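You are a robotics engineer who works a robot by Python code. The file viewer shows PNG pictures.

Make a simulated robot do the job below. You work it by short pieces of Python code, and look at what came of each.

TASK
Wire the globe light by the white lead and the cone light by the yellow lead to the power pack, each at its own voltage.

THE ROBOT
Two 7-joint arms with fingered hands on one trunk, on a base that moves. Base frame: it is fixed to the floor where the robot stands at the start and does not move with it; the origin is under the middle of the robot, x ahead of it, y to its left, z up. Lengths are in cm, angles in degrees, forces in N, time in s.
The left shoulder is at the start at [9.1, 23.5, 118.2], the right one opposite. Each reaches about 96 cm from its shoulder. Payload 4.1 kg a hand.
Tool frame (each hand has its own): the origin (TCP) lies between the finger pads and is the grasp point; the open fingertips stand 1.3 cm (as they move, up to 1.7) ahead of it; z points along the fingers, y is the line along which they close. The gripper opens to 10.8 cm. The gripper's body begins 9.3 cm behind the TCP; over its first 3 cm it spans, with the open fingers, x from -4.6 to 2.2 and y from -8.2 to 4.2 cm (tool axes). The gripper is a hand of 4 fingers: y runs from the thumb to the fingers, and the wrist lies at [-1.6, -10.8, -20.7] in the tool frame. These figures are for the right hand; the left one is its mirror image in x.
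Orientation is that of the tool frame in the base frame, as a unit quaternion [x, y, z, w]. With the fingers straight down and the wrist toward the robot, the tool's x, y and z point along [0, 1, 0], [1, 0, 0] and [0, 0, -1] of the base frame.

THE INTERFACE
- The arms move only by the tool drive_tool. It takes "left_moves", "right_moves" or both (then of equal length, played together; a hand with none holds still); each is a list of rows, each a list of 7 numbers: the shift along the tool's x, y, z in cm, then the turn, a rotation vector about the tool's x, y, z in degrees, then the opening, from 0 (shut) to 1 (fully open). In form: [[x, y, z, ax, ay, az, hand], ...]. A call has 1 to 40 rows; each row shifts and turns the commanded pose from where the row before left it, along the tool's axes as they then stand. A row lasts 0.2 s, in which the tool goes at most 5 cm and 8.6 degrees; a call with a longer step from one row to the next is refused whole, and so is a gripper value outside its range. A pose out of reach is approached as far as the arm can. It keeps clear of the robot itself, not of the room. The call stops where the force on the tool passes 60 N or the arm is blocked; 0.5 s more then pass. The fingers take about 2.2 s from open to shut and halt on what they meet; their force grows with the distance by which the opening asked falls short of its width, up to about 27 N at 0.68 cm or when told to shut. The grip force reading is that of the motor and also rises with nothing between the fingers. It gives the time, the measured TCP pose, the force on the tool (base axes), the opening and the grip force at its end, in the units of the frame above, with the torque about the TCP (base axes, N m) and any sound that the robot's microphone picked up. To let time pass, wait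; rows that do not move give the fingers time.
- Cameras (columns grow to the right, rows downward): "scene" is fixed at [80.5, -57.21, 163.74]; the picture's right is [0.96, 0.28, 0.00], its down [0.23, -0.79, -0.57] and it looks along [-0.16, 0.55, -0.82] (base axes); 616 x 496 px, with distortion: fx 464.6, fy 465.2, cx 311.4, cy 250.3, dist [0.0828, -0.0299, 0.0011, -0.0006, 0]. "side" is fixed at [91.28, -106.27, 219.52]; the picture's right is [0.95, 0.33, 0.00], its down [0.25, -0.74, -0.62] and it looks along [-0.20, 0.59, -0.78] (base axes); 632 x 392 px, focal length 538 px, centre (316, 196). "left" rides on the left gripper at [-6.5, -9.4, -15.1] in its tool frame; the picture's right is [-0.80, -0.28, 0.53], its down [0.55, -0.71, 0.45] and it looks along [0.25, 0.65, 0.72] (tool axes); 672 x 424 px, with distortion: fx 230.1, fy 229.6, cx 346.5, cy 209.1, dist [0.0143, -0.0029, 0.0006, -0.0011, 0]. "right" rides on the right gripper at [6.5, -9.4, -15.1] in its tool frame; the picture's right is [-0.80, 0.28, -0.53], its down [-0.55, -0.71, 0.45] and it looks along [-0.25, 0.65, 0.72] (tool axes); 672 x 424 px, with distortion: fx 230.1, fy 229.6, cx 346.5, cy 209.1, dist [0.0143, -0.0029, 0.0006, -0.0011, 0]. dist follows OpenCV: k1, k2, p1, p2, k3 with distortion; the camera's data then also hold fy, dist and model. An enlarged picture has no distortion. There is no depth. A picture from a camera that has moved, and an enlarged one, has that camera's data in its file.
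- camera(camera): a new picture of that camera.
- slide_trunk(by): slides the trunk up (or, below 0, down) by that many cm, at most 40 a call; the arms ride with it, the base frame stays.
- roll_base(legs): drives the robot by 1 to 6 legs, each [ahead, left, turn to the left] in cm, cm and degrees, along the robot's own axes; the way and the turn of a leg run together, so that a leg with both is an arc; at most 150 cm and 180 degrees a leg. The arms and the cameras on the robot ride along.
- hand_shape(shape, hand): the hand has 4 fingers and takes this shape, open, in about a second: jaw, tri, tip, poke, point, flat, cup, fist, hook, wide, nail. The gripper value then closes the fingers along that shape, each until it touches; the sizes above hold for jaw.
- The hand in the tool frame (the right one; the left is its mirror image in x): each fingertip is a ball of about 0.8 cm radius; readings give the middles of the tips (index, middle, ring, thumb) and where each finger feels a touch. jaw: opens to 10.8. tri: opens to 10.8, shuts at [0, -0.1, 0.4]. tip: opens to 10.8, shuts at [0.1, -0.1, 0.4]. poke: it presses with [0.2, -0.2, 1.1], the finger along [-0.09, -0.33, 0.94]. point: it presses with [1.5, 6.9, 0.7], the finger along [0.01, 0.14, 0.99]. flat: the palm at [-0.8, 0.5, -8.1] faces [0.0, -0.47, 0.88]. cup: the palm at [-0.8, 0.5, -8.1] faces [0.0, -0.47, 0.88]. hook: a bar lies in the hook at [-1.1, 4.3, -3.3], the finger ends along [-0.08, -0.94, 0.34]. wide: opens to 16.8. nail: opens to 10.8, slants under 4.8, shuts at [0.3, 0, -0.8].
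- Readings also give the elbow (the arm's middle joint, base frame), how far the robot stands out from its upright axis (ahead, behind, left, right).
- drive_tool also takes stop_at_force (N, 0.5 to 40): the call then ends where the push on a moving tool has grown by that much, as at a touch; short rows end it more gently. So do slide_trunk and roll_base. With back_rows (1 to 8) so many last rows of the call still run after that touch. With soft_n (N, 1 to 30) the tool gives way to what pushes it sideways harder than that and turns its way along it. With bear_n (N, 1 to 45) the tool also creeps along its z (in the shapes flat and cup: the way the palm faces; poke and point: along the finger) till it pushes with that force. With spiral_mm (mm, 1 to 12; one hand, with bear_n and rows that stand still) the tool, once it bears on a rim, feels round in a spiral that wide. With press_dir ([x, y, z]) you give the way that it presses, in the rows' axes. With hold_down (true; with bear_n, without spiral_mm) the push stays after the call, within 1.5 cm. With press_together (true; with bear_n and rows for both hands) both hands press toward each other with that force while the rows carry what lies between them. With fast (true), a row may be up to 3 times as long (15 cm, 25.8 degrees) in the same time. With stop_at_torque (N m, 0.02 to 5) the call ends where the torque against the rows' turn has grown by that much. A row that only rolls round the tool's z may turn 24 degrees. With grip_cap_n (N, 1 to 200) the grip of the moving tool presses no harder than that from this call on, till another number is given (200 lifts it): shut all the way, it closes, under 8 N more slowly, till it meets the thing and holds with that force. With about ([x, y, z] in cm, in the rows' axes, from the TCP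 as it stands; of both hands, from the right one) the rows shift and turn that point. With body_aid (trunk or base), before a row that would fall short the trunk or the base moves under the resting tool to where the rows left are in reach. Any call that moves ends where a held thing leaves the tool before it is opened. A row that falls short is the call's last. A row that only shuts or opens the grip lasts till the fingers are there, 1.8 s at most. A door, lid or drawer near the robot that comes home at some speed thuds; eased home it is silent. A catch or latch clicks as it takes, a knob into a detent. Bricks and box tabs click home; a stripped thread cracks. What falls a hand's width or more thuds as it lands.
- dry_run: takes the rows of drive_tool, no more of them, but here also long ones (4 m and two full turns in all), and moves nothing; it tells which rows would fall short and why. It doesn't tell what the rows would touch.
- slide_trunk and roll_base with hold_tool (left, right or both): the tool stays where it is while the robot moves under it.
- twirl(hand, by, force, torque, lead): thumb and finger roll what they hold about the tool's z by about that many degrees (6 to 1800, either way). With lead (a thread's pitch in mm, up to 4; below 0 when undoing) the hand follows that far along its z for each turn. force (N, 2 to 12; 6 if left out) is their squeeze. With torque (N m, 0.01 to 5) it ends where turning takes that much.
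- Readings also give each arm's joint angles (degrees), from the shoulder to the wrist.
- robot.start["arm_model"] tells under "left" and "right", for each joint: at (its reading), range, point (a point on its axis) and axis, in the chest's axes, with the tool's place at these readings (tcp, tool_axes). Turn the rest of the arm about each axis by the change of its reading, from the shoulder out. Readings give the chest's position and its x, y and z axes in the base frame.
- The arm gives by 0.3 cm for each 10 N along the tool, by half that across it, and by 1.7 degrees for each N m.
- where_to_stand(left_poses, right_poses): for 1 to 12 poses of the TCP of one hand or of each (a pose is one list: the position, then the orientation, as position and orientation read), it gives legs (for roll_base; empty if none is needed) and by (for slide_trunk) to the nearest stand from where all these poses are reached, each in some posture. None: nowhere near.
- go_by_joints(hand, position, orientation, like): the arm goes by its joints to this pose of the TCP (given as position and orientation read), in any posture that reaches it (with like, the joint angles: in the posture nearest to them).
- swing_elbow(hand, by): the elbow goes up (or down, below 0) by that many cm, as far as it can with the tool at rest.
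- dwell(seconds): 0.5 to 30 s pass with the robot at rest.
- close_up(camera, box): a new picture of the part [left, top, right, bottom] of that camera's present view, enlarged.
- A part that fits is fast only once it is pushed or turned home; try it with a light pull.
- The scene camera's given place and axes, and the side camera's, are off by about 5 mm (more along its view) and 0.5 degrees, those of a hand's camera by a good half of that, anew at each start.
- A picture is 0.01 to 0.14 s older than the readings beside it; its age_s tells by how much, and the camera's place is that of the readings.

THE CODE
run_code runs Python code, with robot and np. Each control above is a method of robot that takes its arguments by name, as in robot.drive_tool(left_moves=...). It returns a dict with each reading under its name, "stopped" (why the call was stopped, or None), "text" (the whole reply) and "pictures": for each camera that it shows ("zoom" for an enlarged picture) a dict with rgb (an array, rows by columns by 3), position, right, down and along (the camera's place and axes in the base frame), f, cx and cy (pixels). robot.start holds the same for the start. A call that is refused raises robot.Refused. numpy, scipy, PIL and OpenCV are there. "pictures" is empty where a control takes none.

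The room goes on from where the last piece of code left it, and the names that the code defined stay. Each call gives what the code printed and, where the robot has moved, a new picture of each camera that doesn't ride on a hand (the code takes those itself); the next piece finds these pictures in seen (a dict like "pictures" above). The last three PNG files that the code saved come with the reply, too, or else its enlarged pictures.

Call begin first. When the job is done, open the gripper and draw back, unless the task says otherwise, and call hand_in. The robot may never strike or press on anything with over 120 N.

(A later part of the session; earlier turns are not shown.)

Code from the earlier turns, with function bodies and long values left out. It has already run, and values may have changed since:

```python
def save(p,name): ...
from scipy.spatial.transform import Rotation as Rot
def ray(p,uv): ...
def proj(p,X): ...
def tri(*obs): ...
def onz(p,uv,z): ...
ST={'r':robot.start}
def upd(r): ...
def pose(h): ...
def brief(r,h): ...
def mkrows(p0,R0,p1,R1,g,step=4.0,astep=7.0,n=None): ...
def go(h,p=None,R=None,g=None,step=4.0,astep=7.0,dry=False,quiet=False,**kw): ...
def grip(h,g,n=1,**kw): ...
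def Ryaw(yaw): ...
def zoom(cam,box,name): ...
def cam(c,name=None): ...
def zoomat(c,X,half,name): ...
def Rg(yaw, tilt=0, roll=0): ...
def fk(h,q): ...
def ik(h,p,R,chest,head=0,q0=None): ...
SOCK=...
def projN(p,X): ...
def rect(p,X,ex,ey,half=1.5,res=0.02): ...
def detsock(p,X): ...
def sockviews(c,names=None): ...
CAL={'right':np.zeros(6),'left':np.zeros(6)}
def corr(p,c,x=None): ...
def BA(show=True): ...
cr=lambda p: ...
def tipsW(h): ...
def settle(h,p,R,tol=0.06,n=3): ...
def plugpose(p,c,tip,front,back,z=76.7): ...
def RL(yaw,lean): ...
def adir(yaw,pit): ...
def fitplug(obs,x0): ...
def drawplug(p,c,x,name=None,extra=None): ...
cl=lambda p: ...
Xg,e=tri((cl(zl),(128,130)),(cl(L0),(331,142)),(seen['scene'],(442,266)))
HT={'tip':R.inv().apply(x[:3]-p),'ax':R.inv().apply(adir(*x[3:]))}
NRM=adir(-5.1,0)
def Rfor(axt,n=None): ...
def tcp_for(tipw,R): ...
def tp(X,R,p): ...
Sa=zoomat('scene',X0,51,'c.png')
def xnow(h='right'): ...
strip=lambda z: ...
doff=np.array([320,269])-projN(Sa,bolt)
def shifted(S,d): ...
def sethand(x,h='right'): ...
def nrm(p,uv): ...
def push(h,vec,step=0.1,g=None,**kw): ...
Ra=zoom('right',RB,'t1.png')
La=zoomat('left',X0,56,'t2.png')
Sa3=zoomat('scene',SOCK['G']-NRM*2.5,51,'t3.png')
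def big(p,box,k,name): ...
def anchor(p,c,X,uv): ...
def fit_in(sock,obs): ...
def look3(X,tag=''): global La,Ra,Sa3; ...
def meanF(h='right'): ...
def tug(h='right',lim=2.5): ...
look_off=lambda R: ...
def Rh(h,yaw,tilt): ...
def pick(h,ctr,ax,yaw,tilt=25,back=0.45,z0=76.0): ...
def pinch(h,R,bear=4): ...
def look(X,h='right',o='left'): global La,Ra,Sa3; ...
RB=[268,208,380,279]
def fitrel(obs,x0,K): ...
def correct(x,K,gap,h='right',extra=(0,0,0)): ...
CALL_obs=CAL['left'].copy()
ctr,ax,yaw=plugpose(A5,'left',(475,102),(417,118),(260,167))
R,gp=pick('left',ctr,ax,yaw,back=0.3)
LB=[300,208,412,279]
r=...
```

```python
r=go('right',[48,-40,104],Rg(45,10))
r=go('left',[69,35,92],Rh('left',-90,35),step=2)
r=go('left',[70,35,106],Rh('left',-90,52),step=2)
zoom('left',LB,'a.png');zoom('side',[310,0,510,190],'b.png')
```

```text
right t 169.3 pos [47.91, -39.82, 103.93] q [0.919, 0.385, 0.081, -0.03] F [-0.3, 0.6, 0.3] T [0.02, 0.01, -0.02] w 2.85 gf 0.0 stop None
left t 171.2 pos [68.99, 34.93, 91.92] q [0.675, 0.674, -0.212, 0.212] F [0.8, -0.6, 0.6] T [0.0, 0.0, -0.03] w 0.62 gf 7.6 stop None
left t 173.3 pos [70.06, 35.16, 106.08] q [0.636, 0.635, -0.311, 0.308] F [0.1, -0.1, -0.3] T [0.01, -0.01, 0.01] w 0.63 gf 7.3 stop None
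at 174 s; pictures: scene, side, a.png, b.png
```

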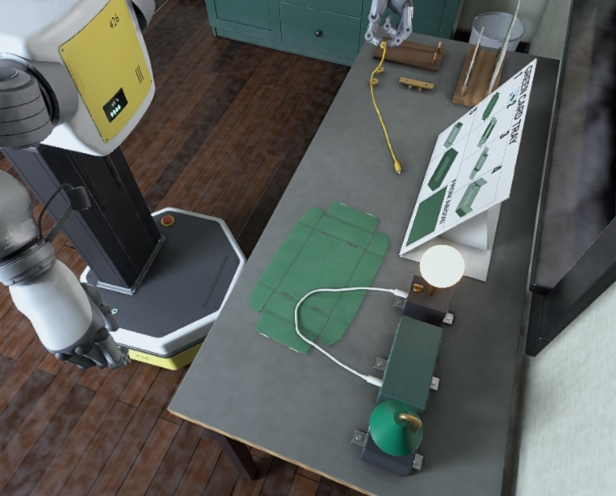

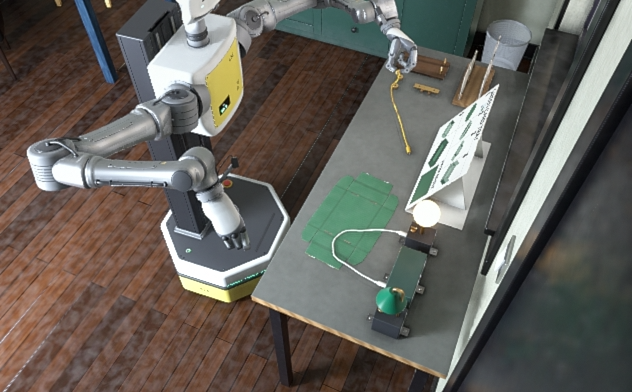

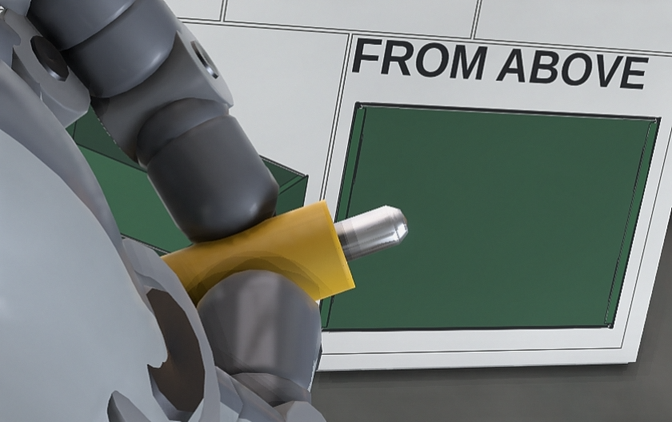

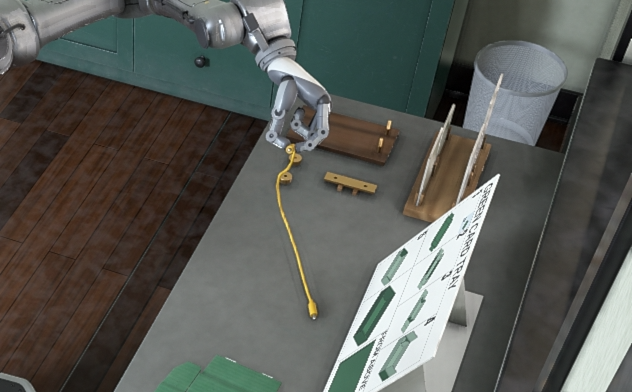

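```python
r=go('left',[71,29,118],Rh('left',-90,62),step=1.5)
r=go('left',[69,27,128],Rh('left',-90,68),step=1.0);upd(robot.dwell(seconds=1.5));print(r['left_joint angles'])
zoom('left',LB,'a.png');S6=zoom('scene',[290,0,470,200],'b.png');R6=cam('right','c.png')
```

```text
left t 179.4 pos [71.04, 28.69, 118.09] q [0.606, 0.605, -0.367, 0.364] F [-0.7, -0.1, -0.6] T [-0.02, 0.0, 0.0] w 0.66 gf 7.6 stop None
left t 182.2 pos [68.98, 26.99, 127.96] q [0.587, 0.589, -0.39, 0.396] F [-0.2, -0.3, 0.3] T [0.03, -0.03, -0.03] w 0.67 gf 6.8 stop None
[63.0, 70.4, -20.7, 118.2, 90.3, -52.8, 91.7]
at 184 s; pictures: scene, side, a.png, b.png, c.png
```

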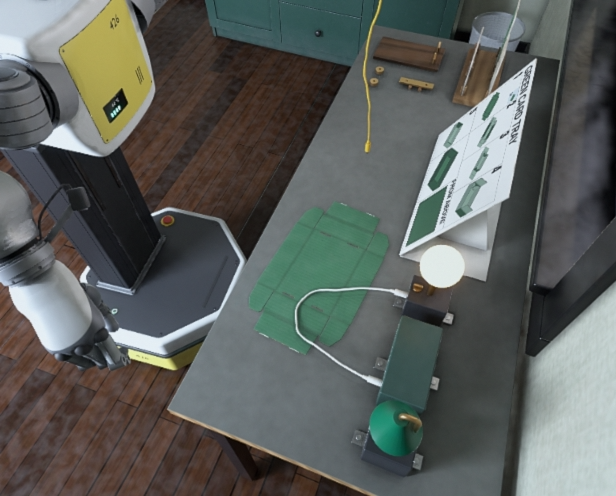

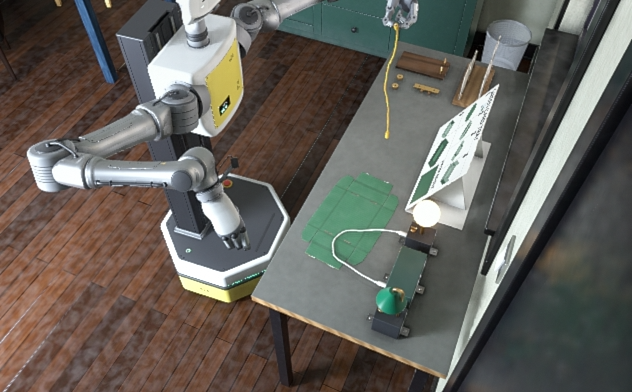

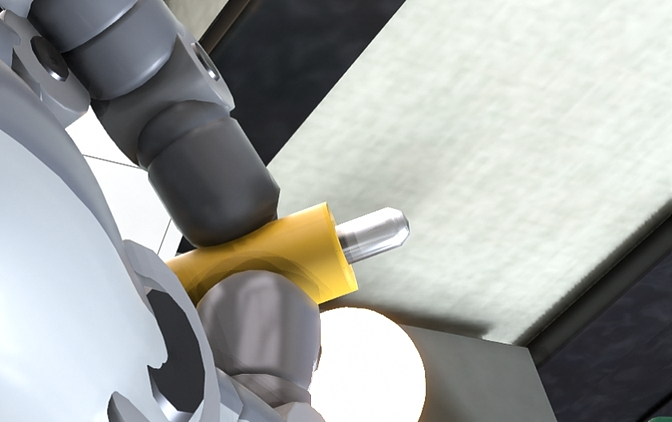

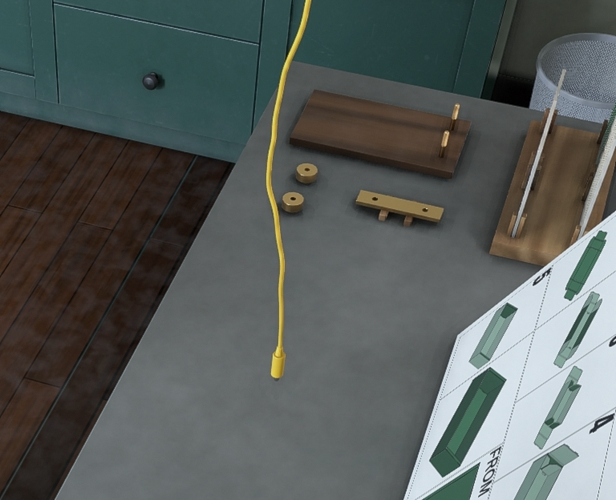

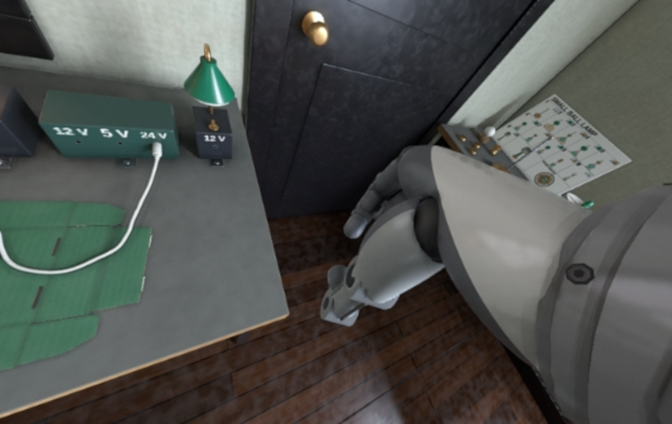

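```python
o,d=ray(shifted(seen['scene'],doff*seen['scene']['f']/Sa['f']),(367,153));print([ (o+d*(z-o[2])/d[2]) for z in (78,80,82)])
r=go('left',[68,15,128.5],Rh('left',-90,68),step=0.8)
r=upd(robot.roll_base(legs=[[0,-22,0]],hold_tool='left'));brief(r,'left');brief(r,'right');print(r['robot x, y, heading'],r['left_joint angles'])
r=go('left',[68,6,128],Rh('left',-90,68),step=0.8);upd(robot.dwell(seconds=2))
zoom('left',LB,'a.png');S6=zoom('scene',[230,120,470,380],'b.png')
```

```text
[array([69.89, 31.84, 78.  ]), array([70.14, 29.76, 80.  ]), array([70.39, 27.68, 82.  ])]
left t 191.6 pos [67.95, 15.12, 128.53] q [0.585, 0.585, -0.397, 0.397] F [0.1, 0.0, 0.4] T [0.02, -0.02, 0.0] w 0.63 gf 7.7 stop None
left t 197.3 pos [67.93, 15.25, 128.51] q [0.586, 0.584, -0.398, 0.397] F [-0.2, 0.7, 0.5] T [-0.03, -0.01, -0.02] w 0.71 gf 7.4 stop None
right t 197.3 pos [47.66, -61.72, 103.88] q [0.92, 0.381, 0.081, -0.031] F [0.0, 0.3, -0.3] T [0.05, -0.03, 0.05] w 2.85 gf 0.1 stop None
[7.21, -9.68, -0.1] [52.5, 77.3, -7.4, 110.9, 107.8, -56.5, 74.5]
left t 200.2 pos [67.99, 6.16, 128.11] q [0.586, 0.584, -0.398, 0.397] F [-0.1, 0.9, -0.7] T [-0.04, 0.01, -0.01] w 0.72 gf 7.2 stop None
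at 202 s; pictures: scene, side, a.png, b.png
```

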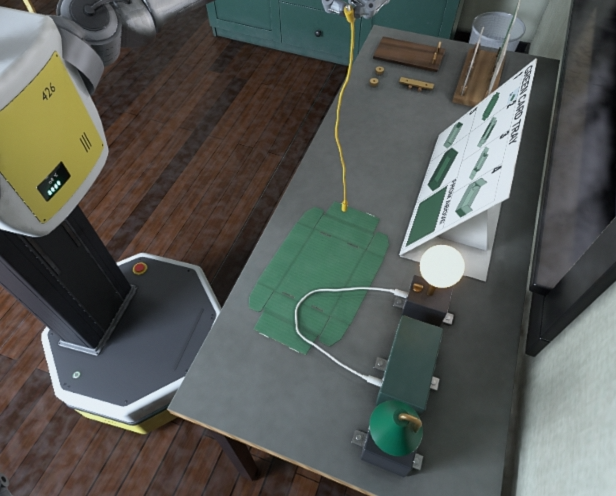

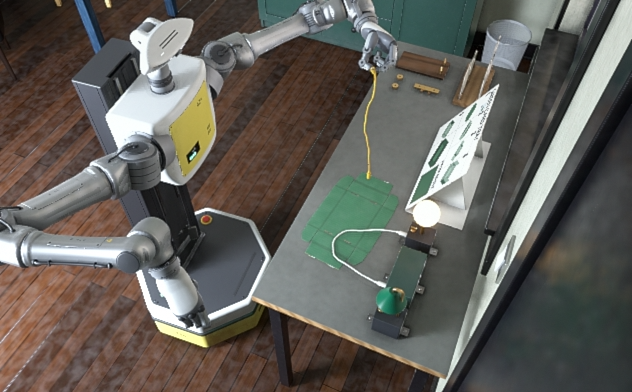

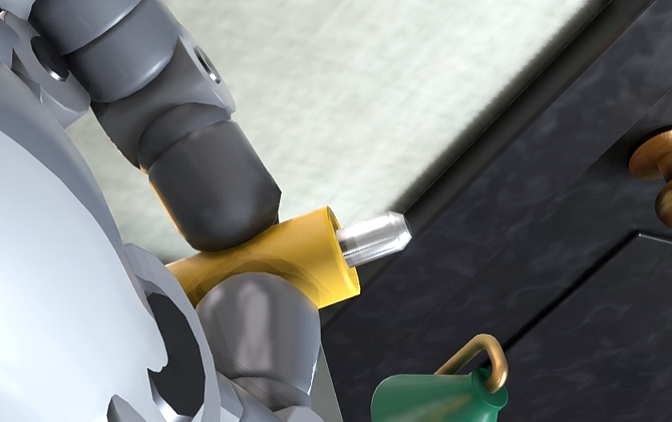

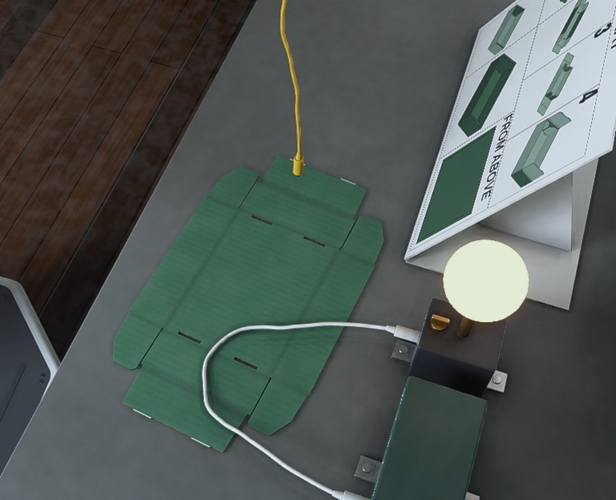

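```python
r=go('left',[71,2,126.5],Rh('left',-90,68),step=0.7)
r=go('left',[70.5,-1,123],Rh('left',-90,66),step=0.7)
r=go('left',[68,-10,117],Rh('left',-88,58),step=1.0)
r=go('left',[64,-19,105],Rh('left',-80,45),step=1.5);print(r['left_joint angles'])
S6=zoom('scene',[200,180,440,420],'b.png');zoom('left',LB,'a.png')
d=go('left',[63,-27,91],Rh('left',-55,32),dry=True)
d=go('left',[68,-32,77],Rh('left',-32,25),dry=True)
```

```text
left t 205.4 pos [70.88, 1.87, 126.63] q [0.585, 0.587, -0.396, 0.396] F [-1.1, -0.8, 0.0] T [-0.02, 0.02, -0.02] w 0.71 gf 7.4 stop None
left t 207.4 pos [70.78, -0.84, 123.0] q [0.591, 0.592, -0.385, 0.389] F [-0.3, 0.2, -0.4] T [0.02, 0.0, 0.02] w 0.66 gf 7.6 stop None
left t 210.3 pos [67.87, -9.98, 116.87] q [0.609, 0.629, -0.336, 0.347] F [0.4, -0.1, -0.8] T [-0.01, -0.01, -0.02] w 0.63 gf 7.5 stop None
left t 213.0 pos [63.98, -19.1, 104.77] q [0.595, 0.708, -0.246, 0.291] F [-0.3, 0.1, -0.5] T [0.0, 0.0, -0.01] w 0.63 gf 7.2 stop None
[70.9, 36.6, -58.4, 131.2, 34.7, -83.7, 127.3]
every row is in reach
left fingertips at the last pose, as now bent (base frame): [[63.8, -26.2, 92.0], [60.4, -23.8, 96.0], [59.2, -22.2, 95.8], [61.9, -27.4, 92.1]]
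every row is in reach
left fingertips at the last pose, as now bent (base frame): [[68.6, -31.0, 78.1], [65.0, -30.3, 82.5], [63.3, -29.4, 82.5], [67.3, -32.8, 78.1]]
at 213 s; pictures: scene, side, b.png, a.png
```

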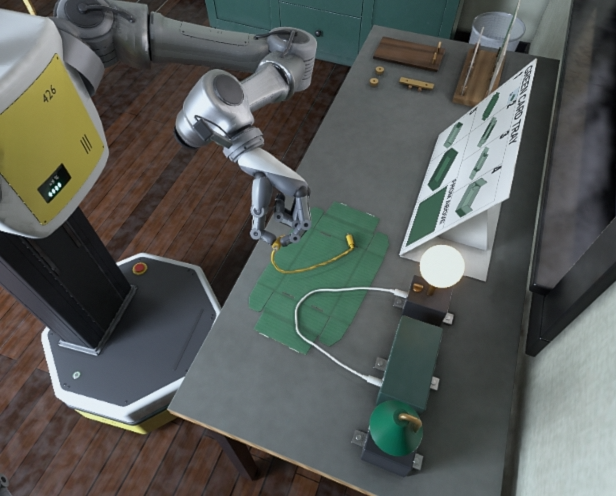

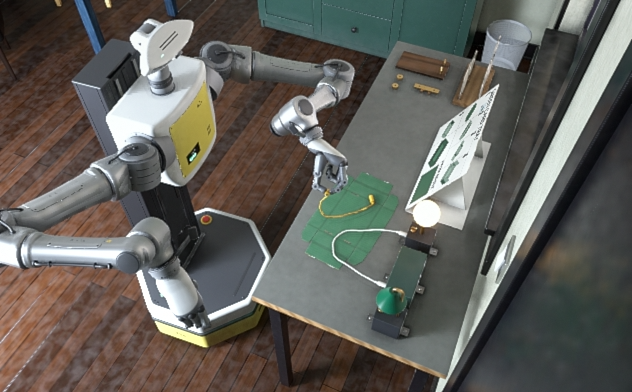

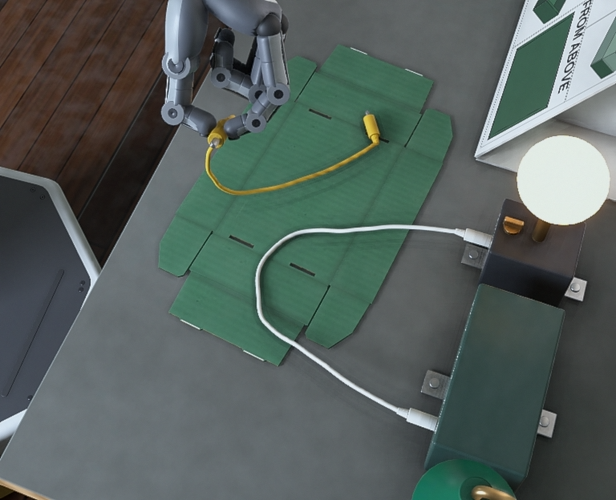

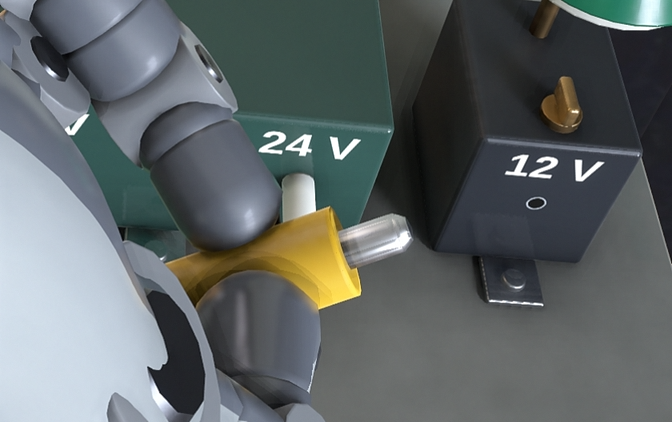

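```python
Rf=Rh('left',-32,17)
d=go('left',[68,-32,76.5],Rf,dry=True)
r=go('left',[63,-27,91],Rh('left',-55,30),step=1.5)
r=go('left',[67,-31.5,80],Rf,step=1.5);print(r['left_joint angles'],r['left_elbow'])
S6=zoom('scene',[200,200,440,440],'b.png');zoom('left',LB,'a.png');zoomat('scene',pose('left')[0],51,'c.png')
```

```text
every row is in reach
left fingertips at the last pose, as now bent (base frame): [[68.7, -31.1, 77.6], [65.6, -30.7, 82.5], [63.9, -29.8, 82.7], [67.4, -32.9, 77.6]]
left t 215.9 pos [62.99, -26.87, 91.26] q [0.446, 0.857, -0.119, 0.231] F [0.4, 0.3, -0.8] T [-0.01, -0.02, -0.01] w 0.63 gf 7.2 stop None
left t 218.2 pos [67.04, -31.57, 80.0] q [0.273, 0.951, -0.039, 0.141] F [0.2, 0.0, 0.9] T [0.03, -0.01, -0.02] w 0.4 gf 7.0 stop None
[82.2, -6.5, -85.6, 73.6, 49.7, -106.1, 159.5] [49.78, -3.0, 103.98]
at 218 s; pictures: scene, side, b.png, a.png, c.png
```

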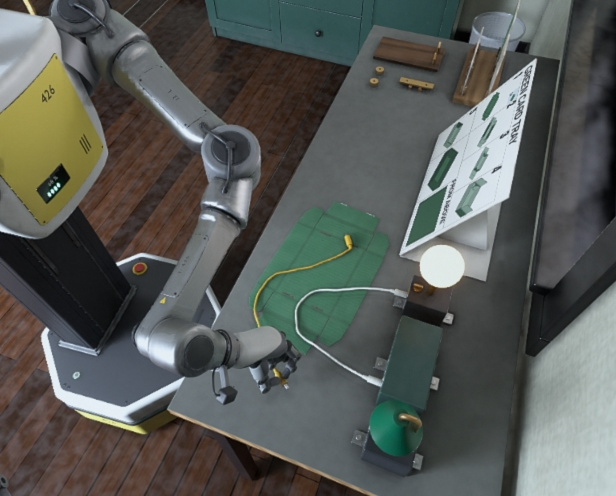

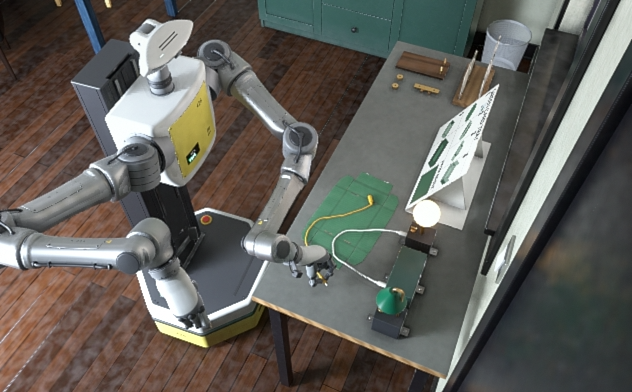

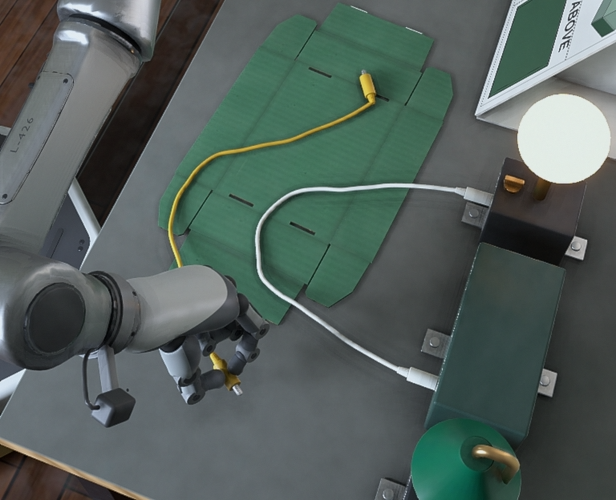

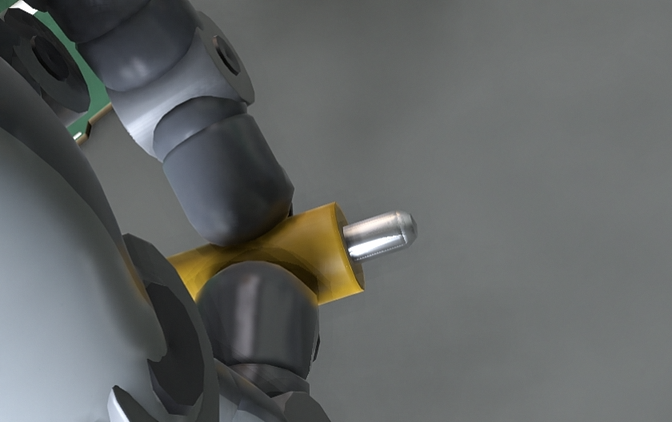

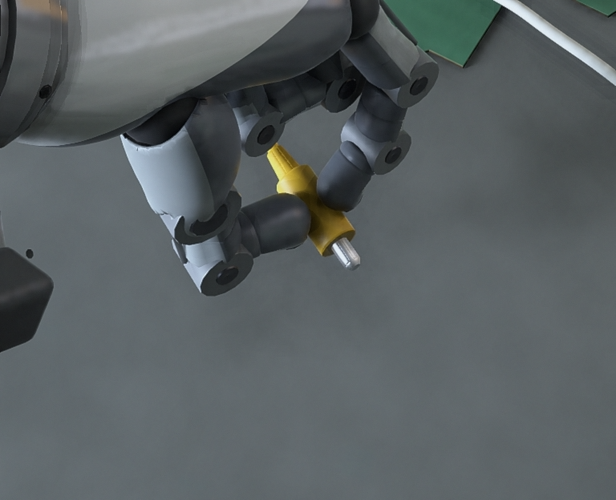

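```python
r=push('left',[0.5,-0.3,-2.6],step=0.9)
r=push('left',[0,0,-1.8],step=0.25,stop_at_force=2.0)
r=grip('left',0.28,n=3,grip_cap_n=200)
r=push('left',[0,0,6],step=1.5)
r=go('left',[64,-22,95],Rh('left',-65,25))
S6=zoom('scene',[200,200,440,440],'b.png')
```

```text
left t 219.4 pos [67.52, -32.01, 77.4] q [0.274, 0.95, -0.04, 0.142] F [0.1, 0.2, -0.3] T [0.02, 0.06, -0.01] w 0.5 gf 7.4 stop None
  moved [ 0.48 -0.44 -2.6 ] []
left t 221.1 pos [67.48, -31.99, 76.35] q [0.274, 0.95, -0.04, 0.142] F [0.4, 0.7, 0.9] T [-0.02, -0.01, 0.0] w 0.49 gf 7.2 stop stopped in row 6 (left hand): the force on the tool changed by as much as was asked; the commanded pose now lies on the row's line, as far along as the tool got
  moved [-0.04  0.02 -1.05] []
left t 222.8 pos [67.47, -32.0, 76.31] q [0.274, 0.95, -0.04, 0.142] F [0.8, -0.2, -0.2] T [0.01, -0.01, 0.04] w 3.04 gf 0.1 stop None
left t 224.3 pos [67.7, -32.05, 82.39] q [0.274, 0.95, -0.04, 0.142] F [0.2, -0.3, 0.5] T [0.0, 0.02, 0.0] w 3.04 gf 0.1 stop None
  moved [ 0.23 -0.05  6.08] []
left t 225.9 pos [63.93, -21.89, 95.05] q [0.524, 0.824, -0.116, 0.183] F [-0.4, -0.2, 0.4] T [0.01, -0.01, -0.08] w 3.04 gf 0.1 stop None
at 226 s; pictures: scene, side, b.png
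```

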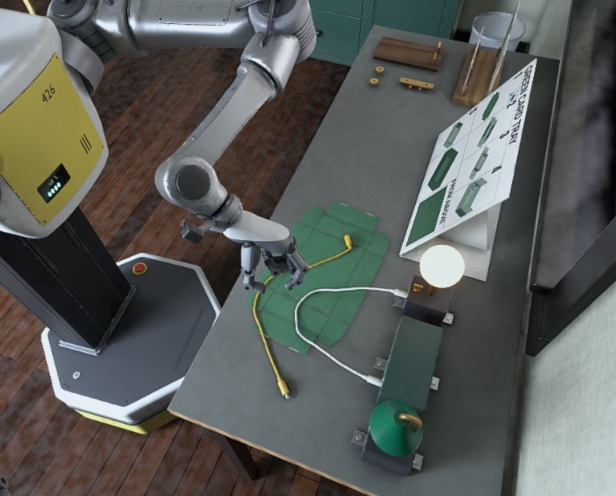

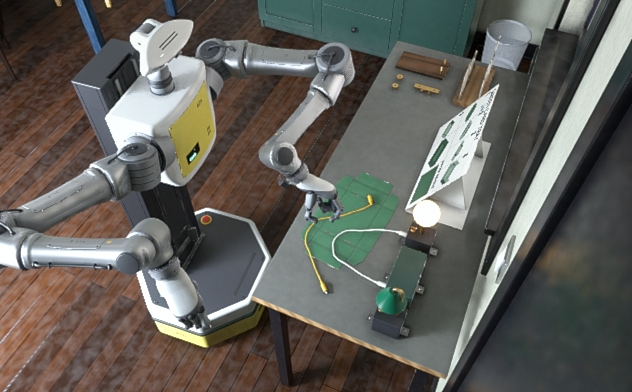

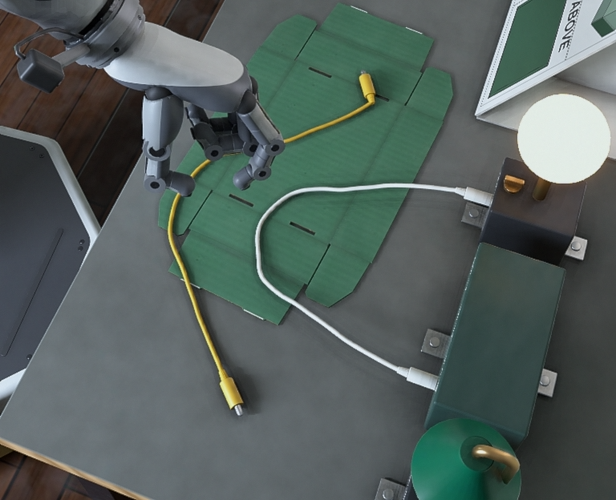

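```python
r=go('left',[60,20,104],RL(-25,20),g=0.2)
r=upd(robot.roll_base(legs=[[0,21.7,0]]));brief(r,'left');brief(r,'right');print(r['robot x, y, heading'],r['chest position'])
Sg=shifted(S6,doff*S6['f']/Sa['f'])
T=onz(Sg,(363,69),76.85);B=onz(Sg,(371,97),76.85);yw=np.degrees(np.arctan2(*(T-B)[[1,0]]));c2=(T+B)/2;print(T,B,yw)
R=Rg(yw,25)
d=go('right',c2+look_off(R)+[0,0,8],R,dry=True)
d=go('right',c2-[0,0,.6],R,dry=True)
```

```text
left t 228.9 pos [59.79, 20.24, 104.07] q [0.83, 0.53, 0.091, 0.148] F [-0.5, -0.1, -0.1] T [0.0, -0.03, 0.01] w 2.17 gf 0.0 stop None
left t 231.2 pos [59.97, 41.97, 104.0] q [0.829, 0.532, 0.092, 0.145] F [0.4, 0.1, 0.1] T [0.02, 0.02, 0.01] w 2.17 gf 0.0 stop None
right t 231.2 pos [47.93, -40.03, 103.86] q [0.92, 0.381, 0.081, -0.03] F [-0.2, -1.0, 1.1] T [0.0, -0.02, -0.03] w 2.85 gf 0.1 stop None
[7.42, 11.92, 0.1] [7.22, 11.74, 111.62]
[70.67  6.27 76.85] [72.39  2.88 76.85] 116.8502375178023
every row is in reach
right fingertips at the last pose, as now bent (base frame): [[77.5, 3.9, 90.7], [76.5, 0.3, 94.2], [77.0, -1.7, 94.2], [73.6, 1.8, 90.7]]
every row is in reach
right fingertips at the last pose, as now bent (base frame): [[73.4, 5.4, 77.1], [72.3, 1.8, 80.6], [72.9, -0.2, 80.6], [69.5, 3.2, 77.1]]
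at 231 s; pictures: scene, side
```

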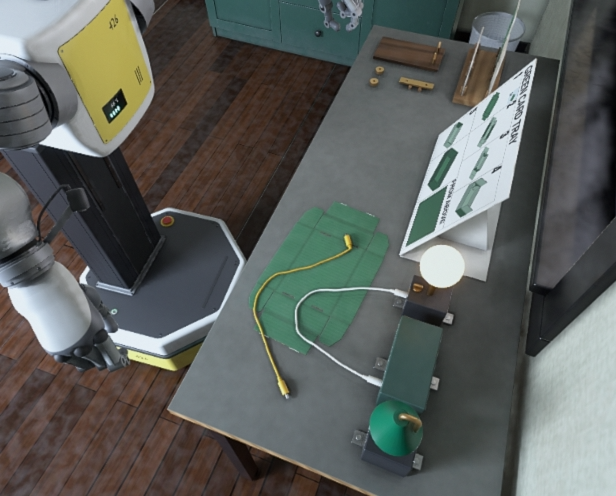

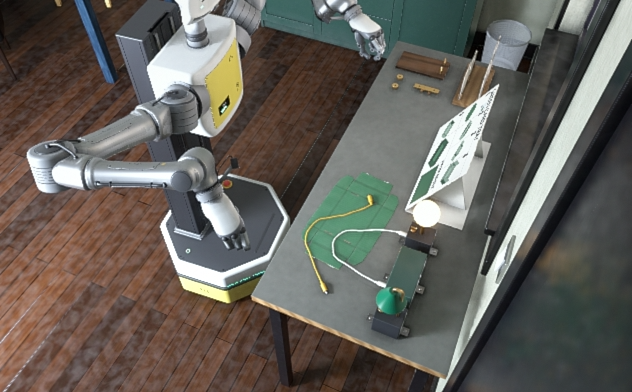

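```python
r=go('right',[66,-12,98],Rg(85,15),g=0.26);print(r['right_joint angles'])
r=go('right',c2+look_off(R)+[-0.5,0,5],R,step=3);print(r['right_joint angles'])
r=go('right',c2+look_off(R)+[-0.5,0,0],R,step=3);upd(robot.dwell(seconds=0.5));print(r['right_joint angles'],r['right_elbow'])
A6=zoomat('right',c2,56,'a.png');S7=zoomat('scene',c2,51,'b.png')
```

```text
right t 234.2 pos [65.82, -11.8, 98.04] q [0.73, 0.671, 0.095, -0.09] F [0.1, -0.3, -0.3] T [0.02, 0.01, 0.01] w 2.85 gf 0.0 stop None
[92.7, 83.7, -86.9, 114.2, -102.0, 50.5, -111.2]
right t 236.2 pos [75.18, 2.94, 86.8] q [0.509, 0.833, 0.114, -0.183] F [0.0, 0.9, 0.1] T [0.0, -0.02, 0.02] w 2.85 gf 0.2 stop None
[72.4, 55.0, -78.5, 81.2, -72.4, 35.7, -169.1]
right t 237.6 pos [75.37, 2.89, 81.7] q [0.513, 0.83, 0.113, -0.184] F [-0.6, 0.3, -0.5] T [-0.01, 0.01, 0.01] w 2.85 gf 0.0 stop None
[68.7, 52.7, -80.0, 78.8, -72.3, 31.9, -172.0] [46.64, -33.77, 107.65]
at 238 s; pictures: scene, side, a.png, b.png
```

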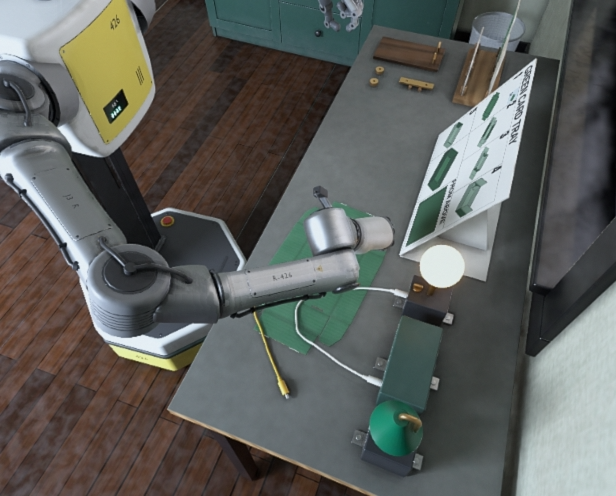

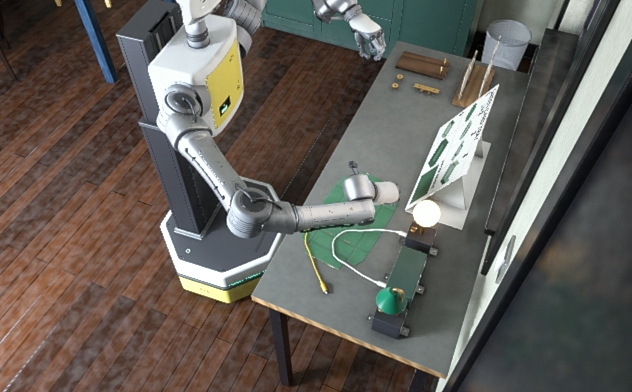

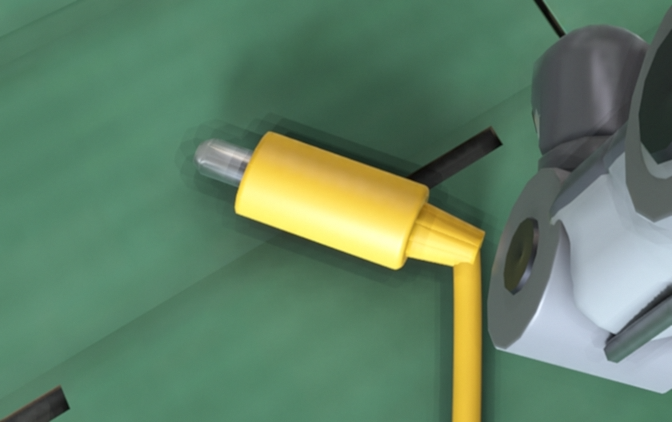

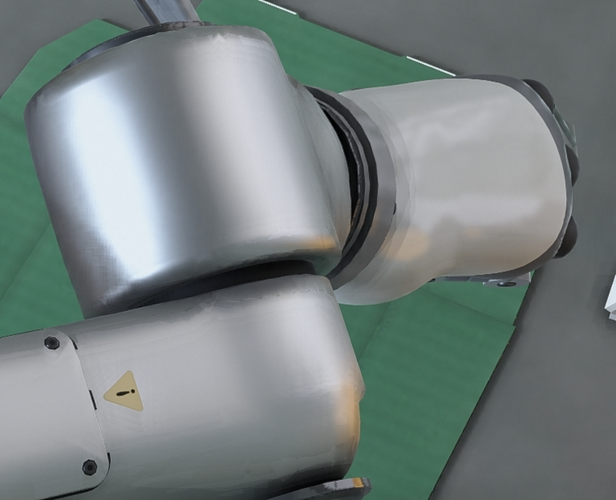

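```python
ctr,ax,yaw=plugpose(A6,'right',(195,153),(253,172),(413,228),z=76.85)
try:
    r=upd(robot.swing_elbow(hand='right',by=-8));print(r['right_joint angles'],r['right_elbow'])
except robot.Refused as e: print(e)
R,gp=pick('right',ctr,ax,yaw,back=0.6,z0=76.15);print(ST['r']['right_joint angles'],ST['r']['right_elbow'])
zoom('right',RB,'a.png')
```

```text
tip [70.59  6.59 76.85] front [71.04  5.77 76.85] back [72.23  3.47 76.85] yaw 117.8 len 0.9393392627135222 2.5868690176270657
[54.2, 46.4, -51.8, 77.9, -92.5, 48.8, -168.8] [45.13, -33.39, 99.57]
pinch [71.91  4.09 76.85] tcp [71.84  4.29 76.04]
right t 240.0 pos [71.87, 4.45, 80.22] q [0.506, 0.835, 0.112, -0.185] F [0.8, 0.1, 0.0] T [0.01, -0.03, 0.0] w 2.85 gf 0.0 stop None
right t 240.6 pos [71.77, 4.34, 77.26] q [0.505, 0.836, 0.11, -0.186] F [0.0, -1.0, 0.1] T [0.02, 0.0, -0.01] w 2.85 gf 0.0 stop None
right t 243.2 pos [71.82, 4.27, 76.37] q [0.503, 0.837, 0.11, -0.185] F [-0.9, -0.5, 0.1] T [-0.03, 0.04, 0.03] w 2.87 gf 0.0 stop stopped in row 11 (right hand): the force on the tool changed by as much as was asked; the commanded pose now lies on the row's line, as far along as the tool got
  moved [ 0.05 -0.07 -0.89] []
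[[73.85  5.09 77.16]
 [70.    2.83 77.23]] [None, None, None, [-0.53, -1.74, -0.14]]
[49.7, 45.5, -54.2, 81.1, -96.0, 44.3, -168.0] [43.51, -33.41, 96.65]
at 243 s; pictures: scene, side, a.png
```

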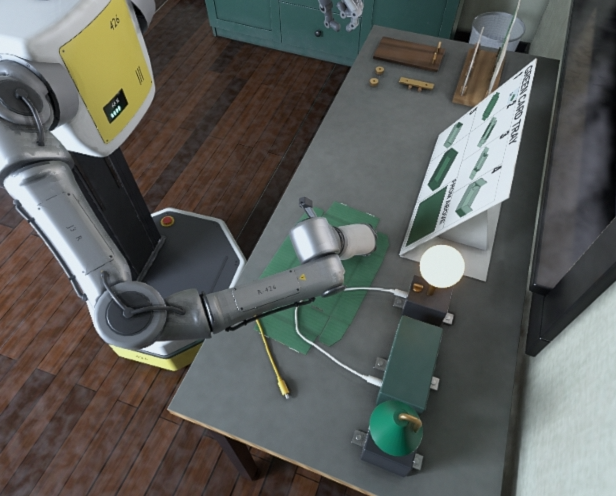

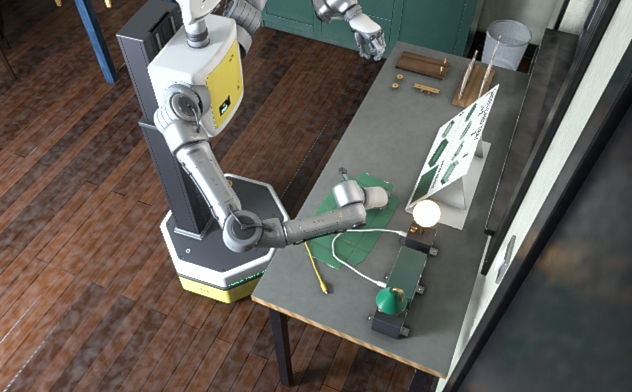

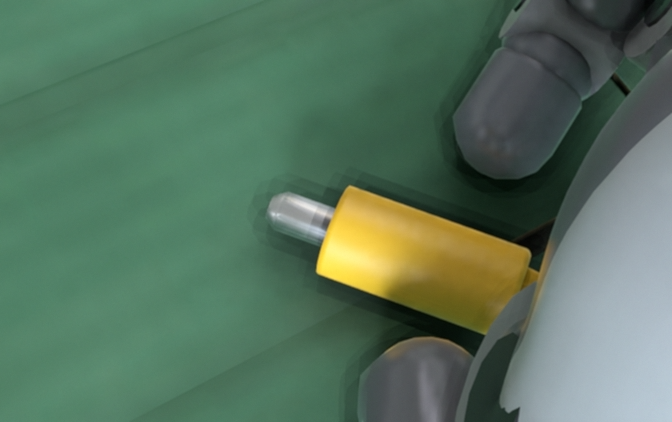

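```python
pinch('right',R)
zoom('right',RB,'a.png')
r=push('right',[0,0,3.2],step=0.8);print(r.get('right_touch'),r['right_fingertips'])
for cap in [10,15]:
    r=grip('right',0.0,n=4,grip_cap_n=cap);print(r.get('right_touch'),r['right_fingertips'])
zoom('right',RB,'b.png')
```

```text
right t 244.3 pos [71.82, 4.27, 76.36] q [0.503, 0.837, 0.11, -0.185] F [-0.9, -1.4, 5.4] T [-0.03, 0.03, 0.03] w 2.85 gf 0.0 stop None
right t 245.6 pos [71.81, 4.32, 76.09] q [0.503, 0.837, 0.11, -0.185] F [1.1, 0.6, 2.9] T [0.0, -0.03, -0.02] w 1.01 gf 5.5 stop None
[[72.92  4.72 76.85]
 [70.78  3.6  77.03]] [[0.13, 0.73, -0.58], None, None, [-0.02, -0.62, -0.73]] [[0.17, 1.17, -0.76], [-0.96, -0.4, -5.29], [-2.61, -0.79, -6.19], [0.26, -1.25, -0.91]]
right t 246.9 pos [71.74, 4.27, 79.3] q [0.502, 0.837, 0.11, -0.187] F [0.9, 0.4, -0.3] T [0.03, -0.02, 0.02] w 0.85 gf 2.6 stop None
  moved [-0.07 -0.05  3.21] []
[[0.16, 0.64, -0.54], None, None, [0.01, -0.64, -0.68]] [[0.17, 1.17, -0.76], [-0.93, -0.23, -5.76], [-2.69, -0.7, -6.7], [0.12, -1.25, -0.84]]
right t 247.8 pos [71.73, 4.27, 79.32] q [0.502, 0.837, 0.11, -0.187] F [-1.2, -0.1, 0.6] T [0.0, 0.01, -0.01] w 0.63 gf 4.0 stop None
[[0.2, 0.63, -0.66], None, None, [0.01, -0.59, -0.66]] [[0.33, 1.23, -0.7], [-0.93, -0.34, -6.0], [-2.68, -0.54, -6.85], [0.22, -1.17, -0.81]]
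right t 248.8 pos [71.73, 4.27, 79.32] q [0.502, 0.837, 0.11, -0.187] F [0.0, -0.3, 0.4] T [-0.05, 0.03, 0.01] w 0.73 gf 6.1 stop None
[[0.17, 0.61, -0.75], None, None, [0.09, -0.61, -0.64]] [[0.34, 1.14, -0.85], [-0.91, -0.2, -6.25], [-2.71, -0.38, -7.17], [0.21, -1.1, -0.95]]
at 249 s; pictures: scene, side, a.png, b.png
```

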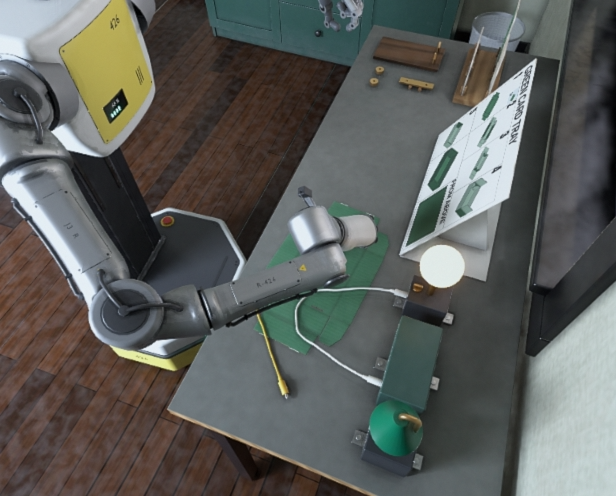

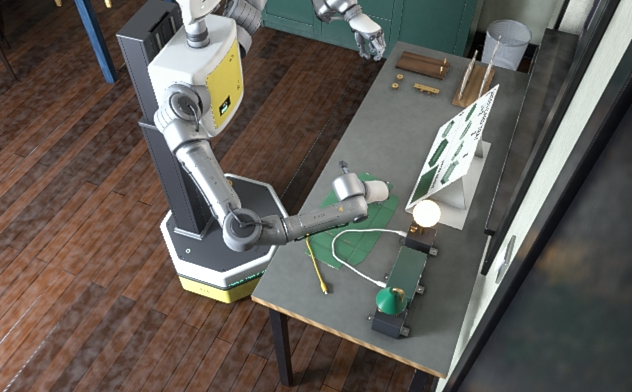

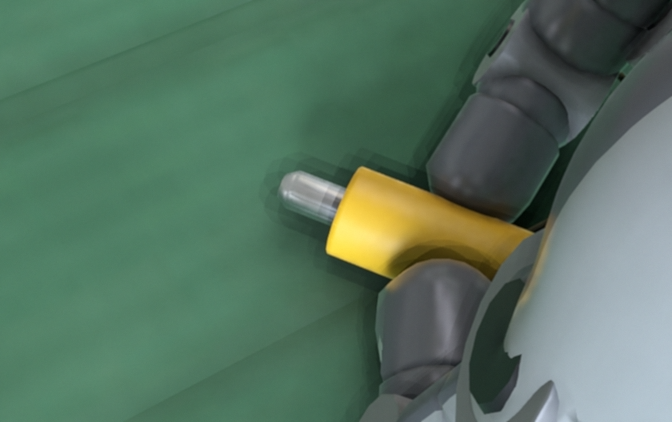

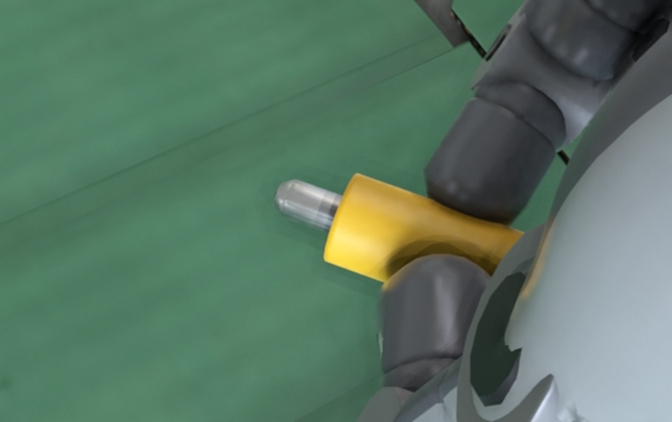

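```python
HT['tip']=np.array([2.55,-0.2,0.42]);HT['ax']=np.array([0.915,0.02,0.40]);HT['ax']/=np.linalg.norm(HT['ax'])
K='P12'
Rt=Rot.from_rotvec(NRM*np.radians(18))*Rfor(HT['ax'])
fin=tcp_for(SOCK[K]+NRM*0.92,Rt);cp=fin+Rt.apply([6.5,-9.4,-15.1]);print('cam',cp,np.linalg.norm(cp-Xg),'globe in tool',tp(Xg,Rt,fin))
r=go('right',[72,1,87],Rg(100,25),step=1.5)
r=go('right',[75,-8,89],Rg(50,25),step=1.5,astep=5);print(r['right_joint angles'])
r=upd(robot.swing_elbow(hand='right',by=8));print(r['right_joint angles'],r['right_elbow'])
r=go('right',[77.5,-16,86],Rt,step=1.5,astep=5);print(r['right_joint angles'],r['right_elbow'])
zoom('right',RB,'a.png')
```

```text
yaw,tilt [-3.95 23.61]
cam [ 84.39 -13.39  97.92] 8.881488622805968 globe in tool [  8.96 -13.83  -7.81]
right t 250.5 pos [72.11, 1.02, 87.1] q [0.629, 0.747, 0.143, -0.165] F [-0.3, -0.2, 0.4] T [0.01, 0.01, 0.0] w 0.69 gf 6.7 stop None
right t 253.0 pos [74.92, -8.02, 88.75] q [0.886, 0.412, 0.196, -0.09] F [-0.3, -0.1, -0.4] T [-0.01, 0.0, -0.01] w 0.7 gf 7.2 stop None
[58.1, 57.1, -47.9, 107.4, -139.1, 83.3, -75.6]
[72.1, 62.1, -67.9, 106.8, -133.3, 74.6, -65.4] [44.35, -38.03, 112.77]
right t 257.1 pos [77.52, -15.93, 86.06] q [0.965, -0.065, 0.208, -0.147] F [-0.3, -0.7, -0.5] T [0.03, -0.05, 0.0] w 0.64 gf 6.3 stop None
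[68.3, 56.3, -61.6, 88.2, -123.2, 93.4, -31.6] [45.87, -35.8, 109.73]
at 257 s; pictures: scene, side, a.png
```

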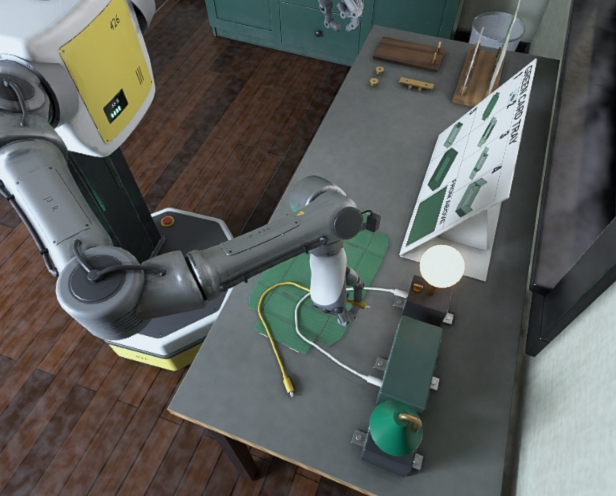

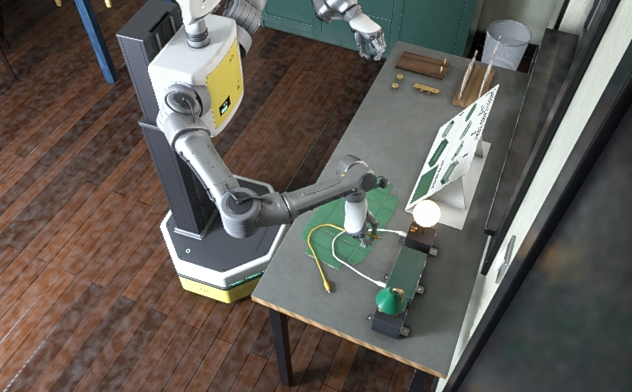

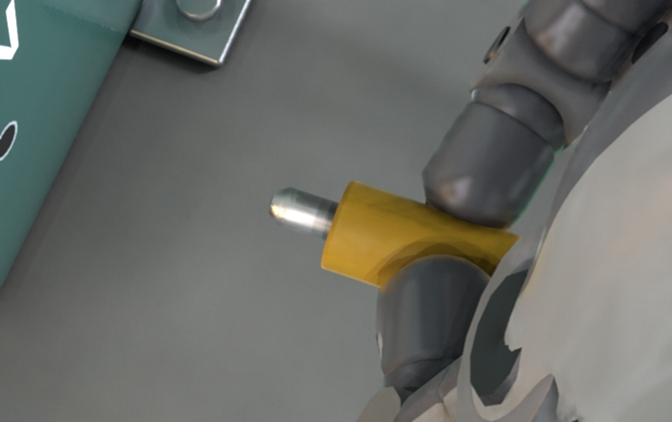

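```python
CAL['left']=CALL_obs.copy()
r=go('left',[70,20,95],RL(-40,30))
r=go('left',[72,12,85],RL(-45,35))
pre=tcp_for(SOCK[K]-NRM*2.0,Rt);print(pre)
r=go('right',pre-NRM*1.5+[0,0,1.5],Rt,step=1.5)
r=go('right',pre,Rt,step=1.0);upd(robot.dwell(seconds=0.5))
look(SOCK[K]-NRM*2)
print(projN(cr(Ra),SOCK[K]),projN(cl(La),SOCK[K]),projN(shifted(Sa3,doff),SOCK[K]))
```

```text
left t 260.9 pos [70.13, 19.96, 94.74] q [0.876, 0.409, 0.108, 0.233] F [-0.9, 0.2, -0.3] T [0.04, -0.02, -0.02] w 2.17 gf 0.1 stop None
left t 262.2 pos [71.99, 11.87, 85.19] q [0.882, 0.364, 0.116, 0.276] F [-1.0, 0.6, -0.4] T [-0.01, -0.02, 0.01] w 2.17 gf 0.0 stop None
[ 81.42 -17.    79.38]
right t 263.5 pos [79.81, -16.69, 80.89] q [0.964, -0.068, 0.211, -0.145] F [0.3, 0.0, 0.0] T [0.05, 0.02, 0.0] w 0.69 gf 6.8 stop None
right t 264.6 pos [81.46, -17.26, 79.35] q [0.965, -0.062, 0.209, -0.145] F [-0.1, -0.4, 0.5] T [0.01, -0.02, -0.06] w 0.66 gf 6.3 stop None
[130.62 176.81] [279.56 231.23] [359.76 260.91]
at 265 s; pictures: scene, side, a.png, b.png, c.png
```

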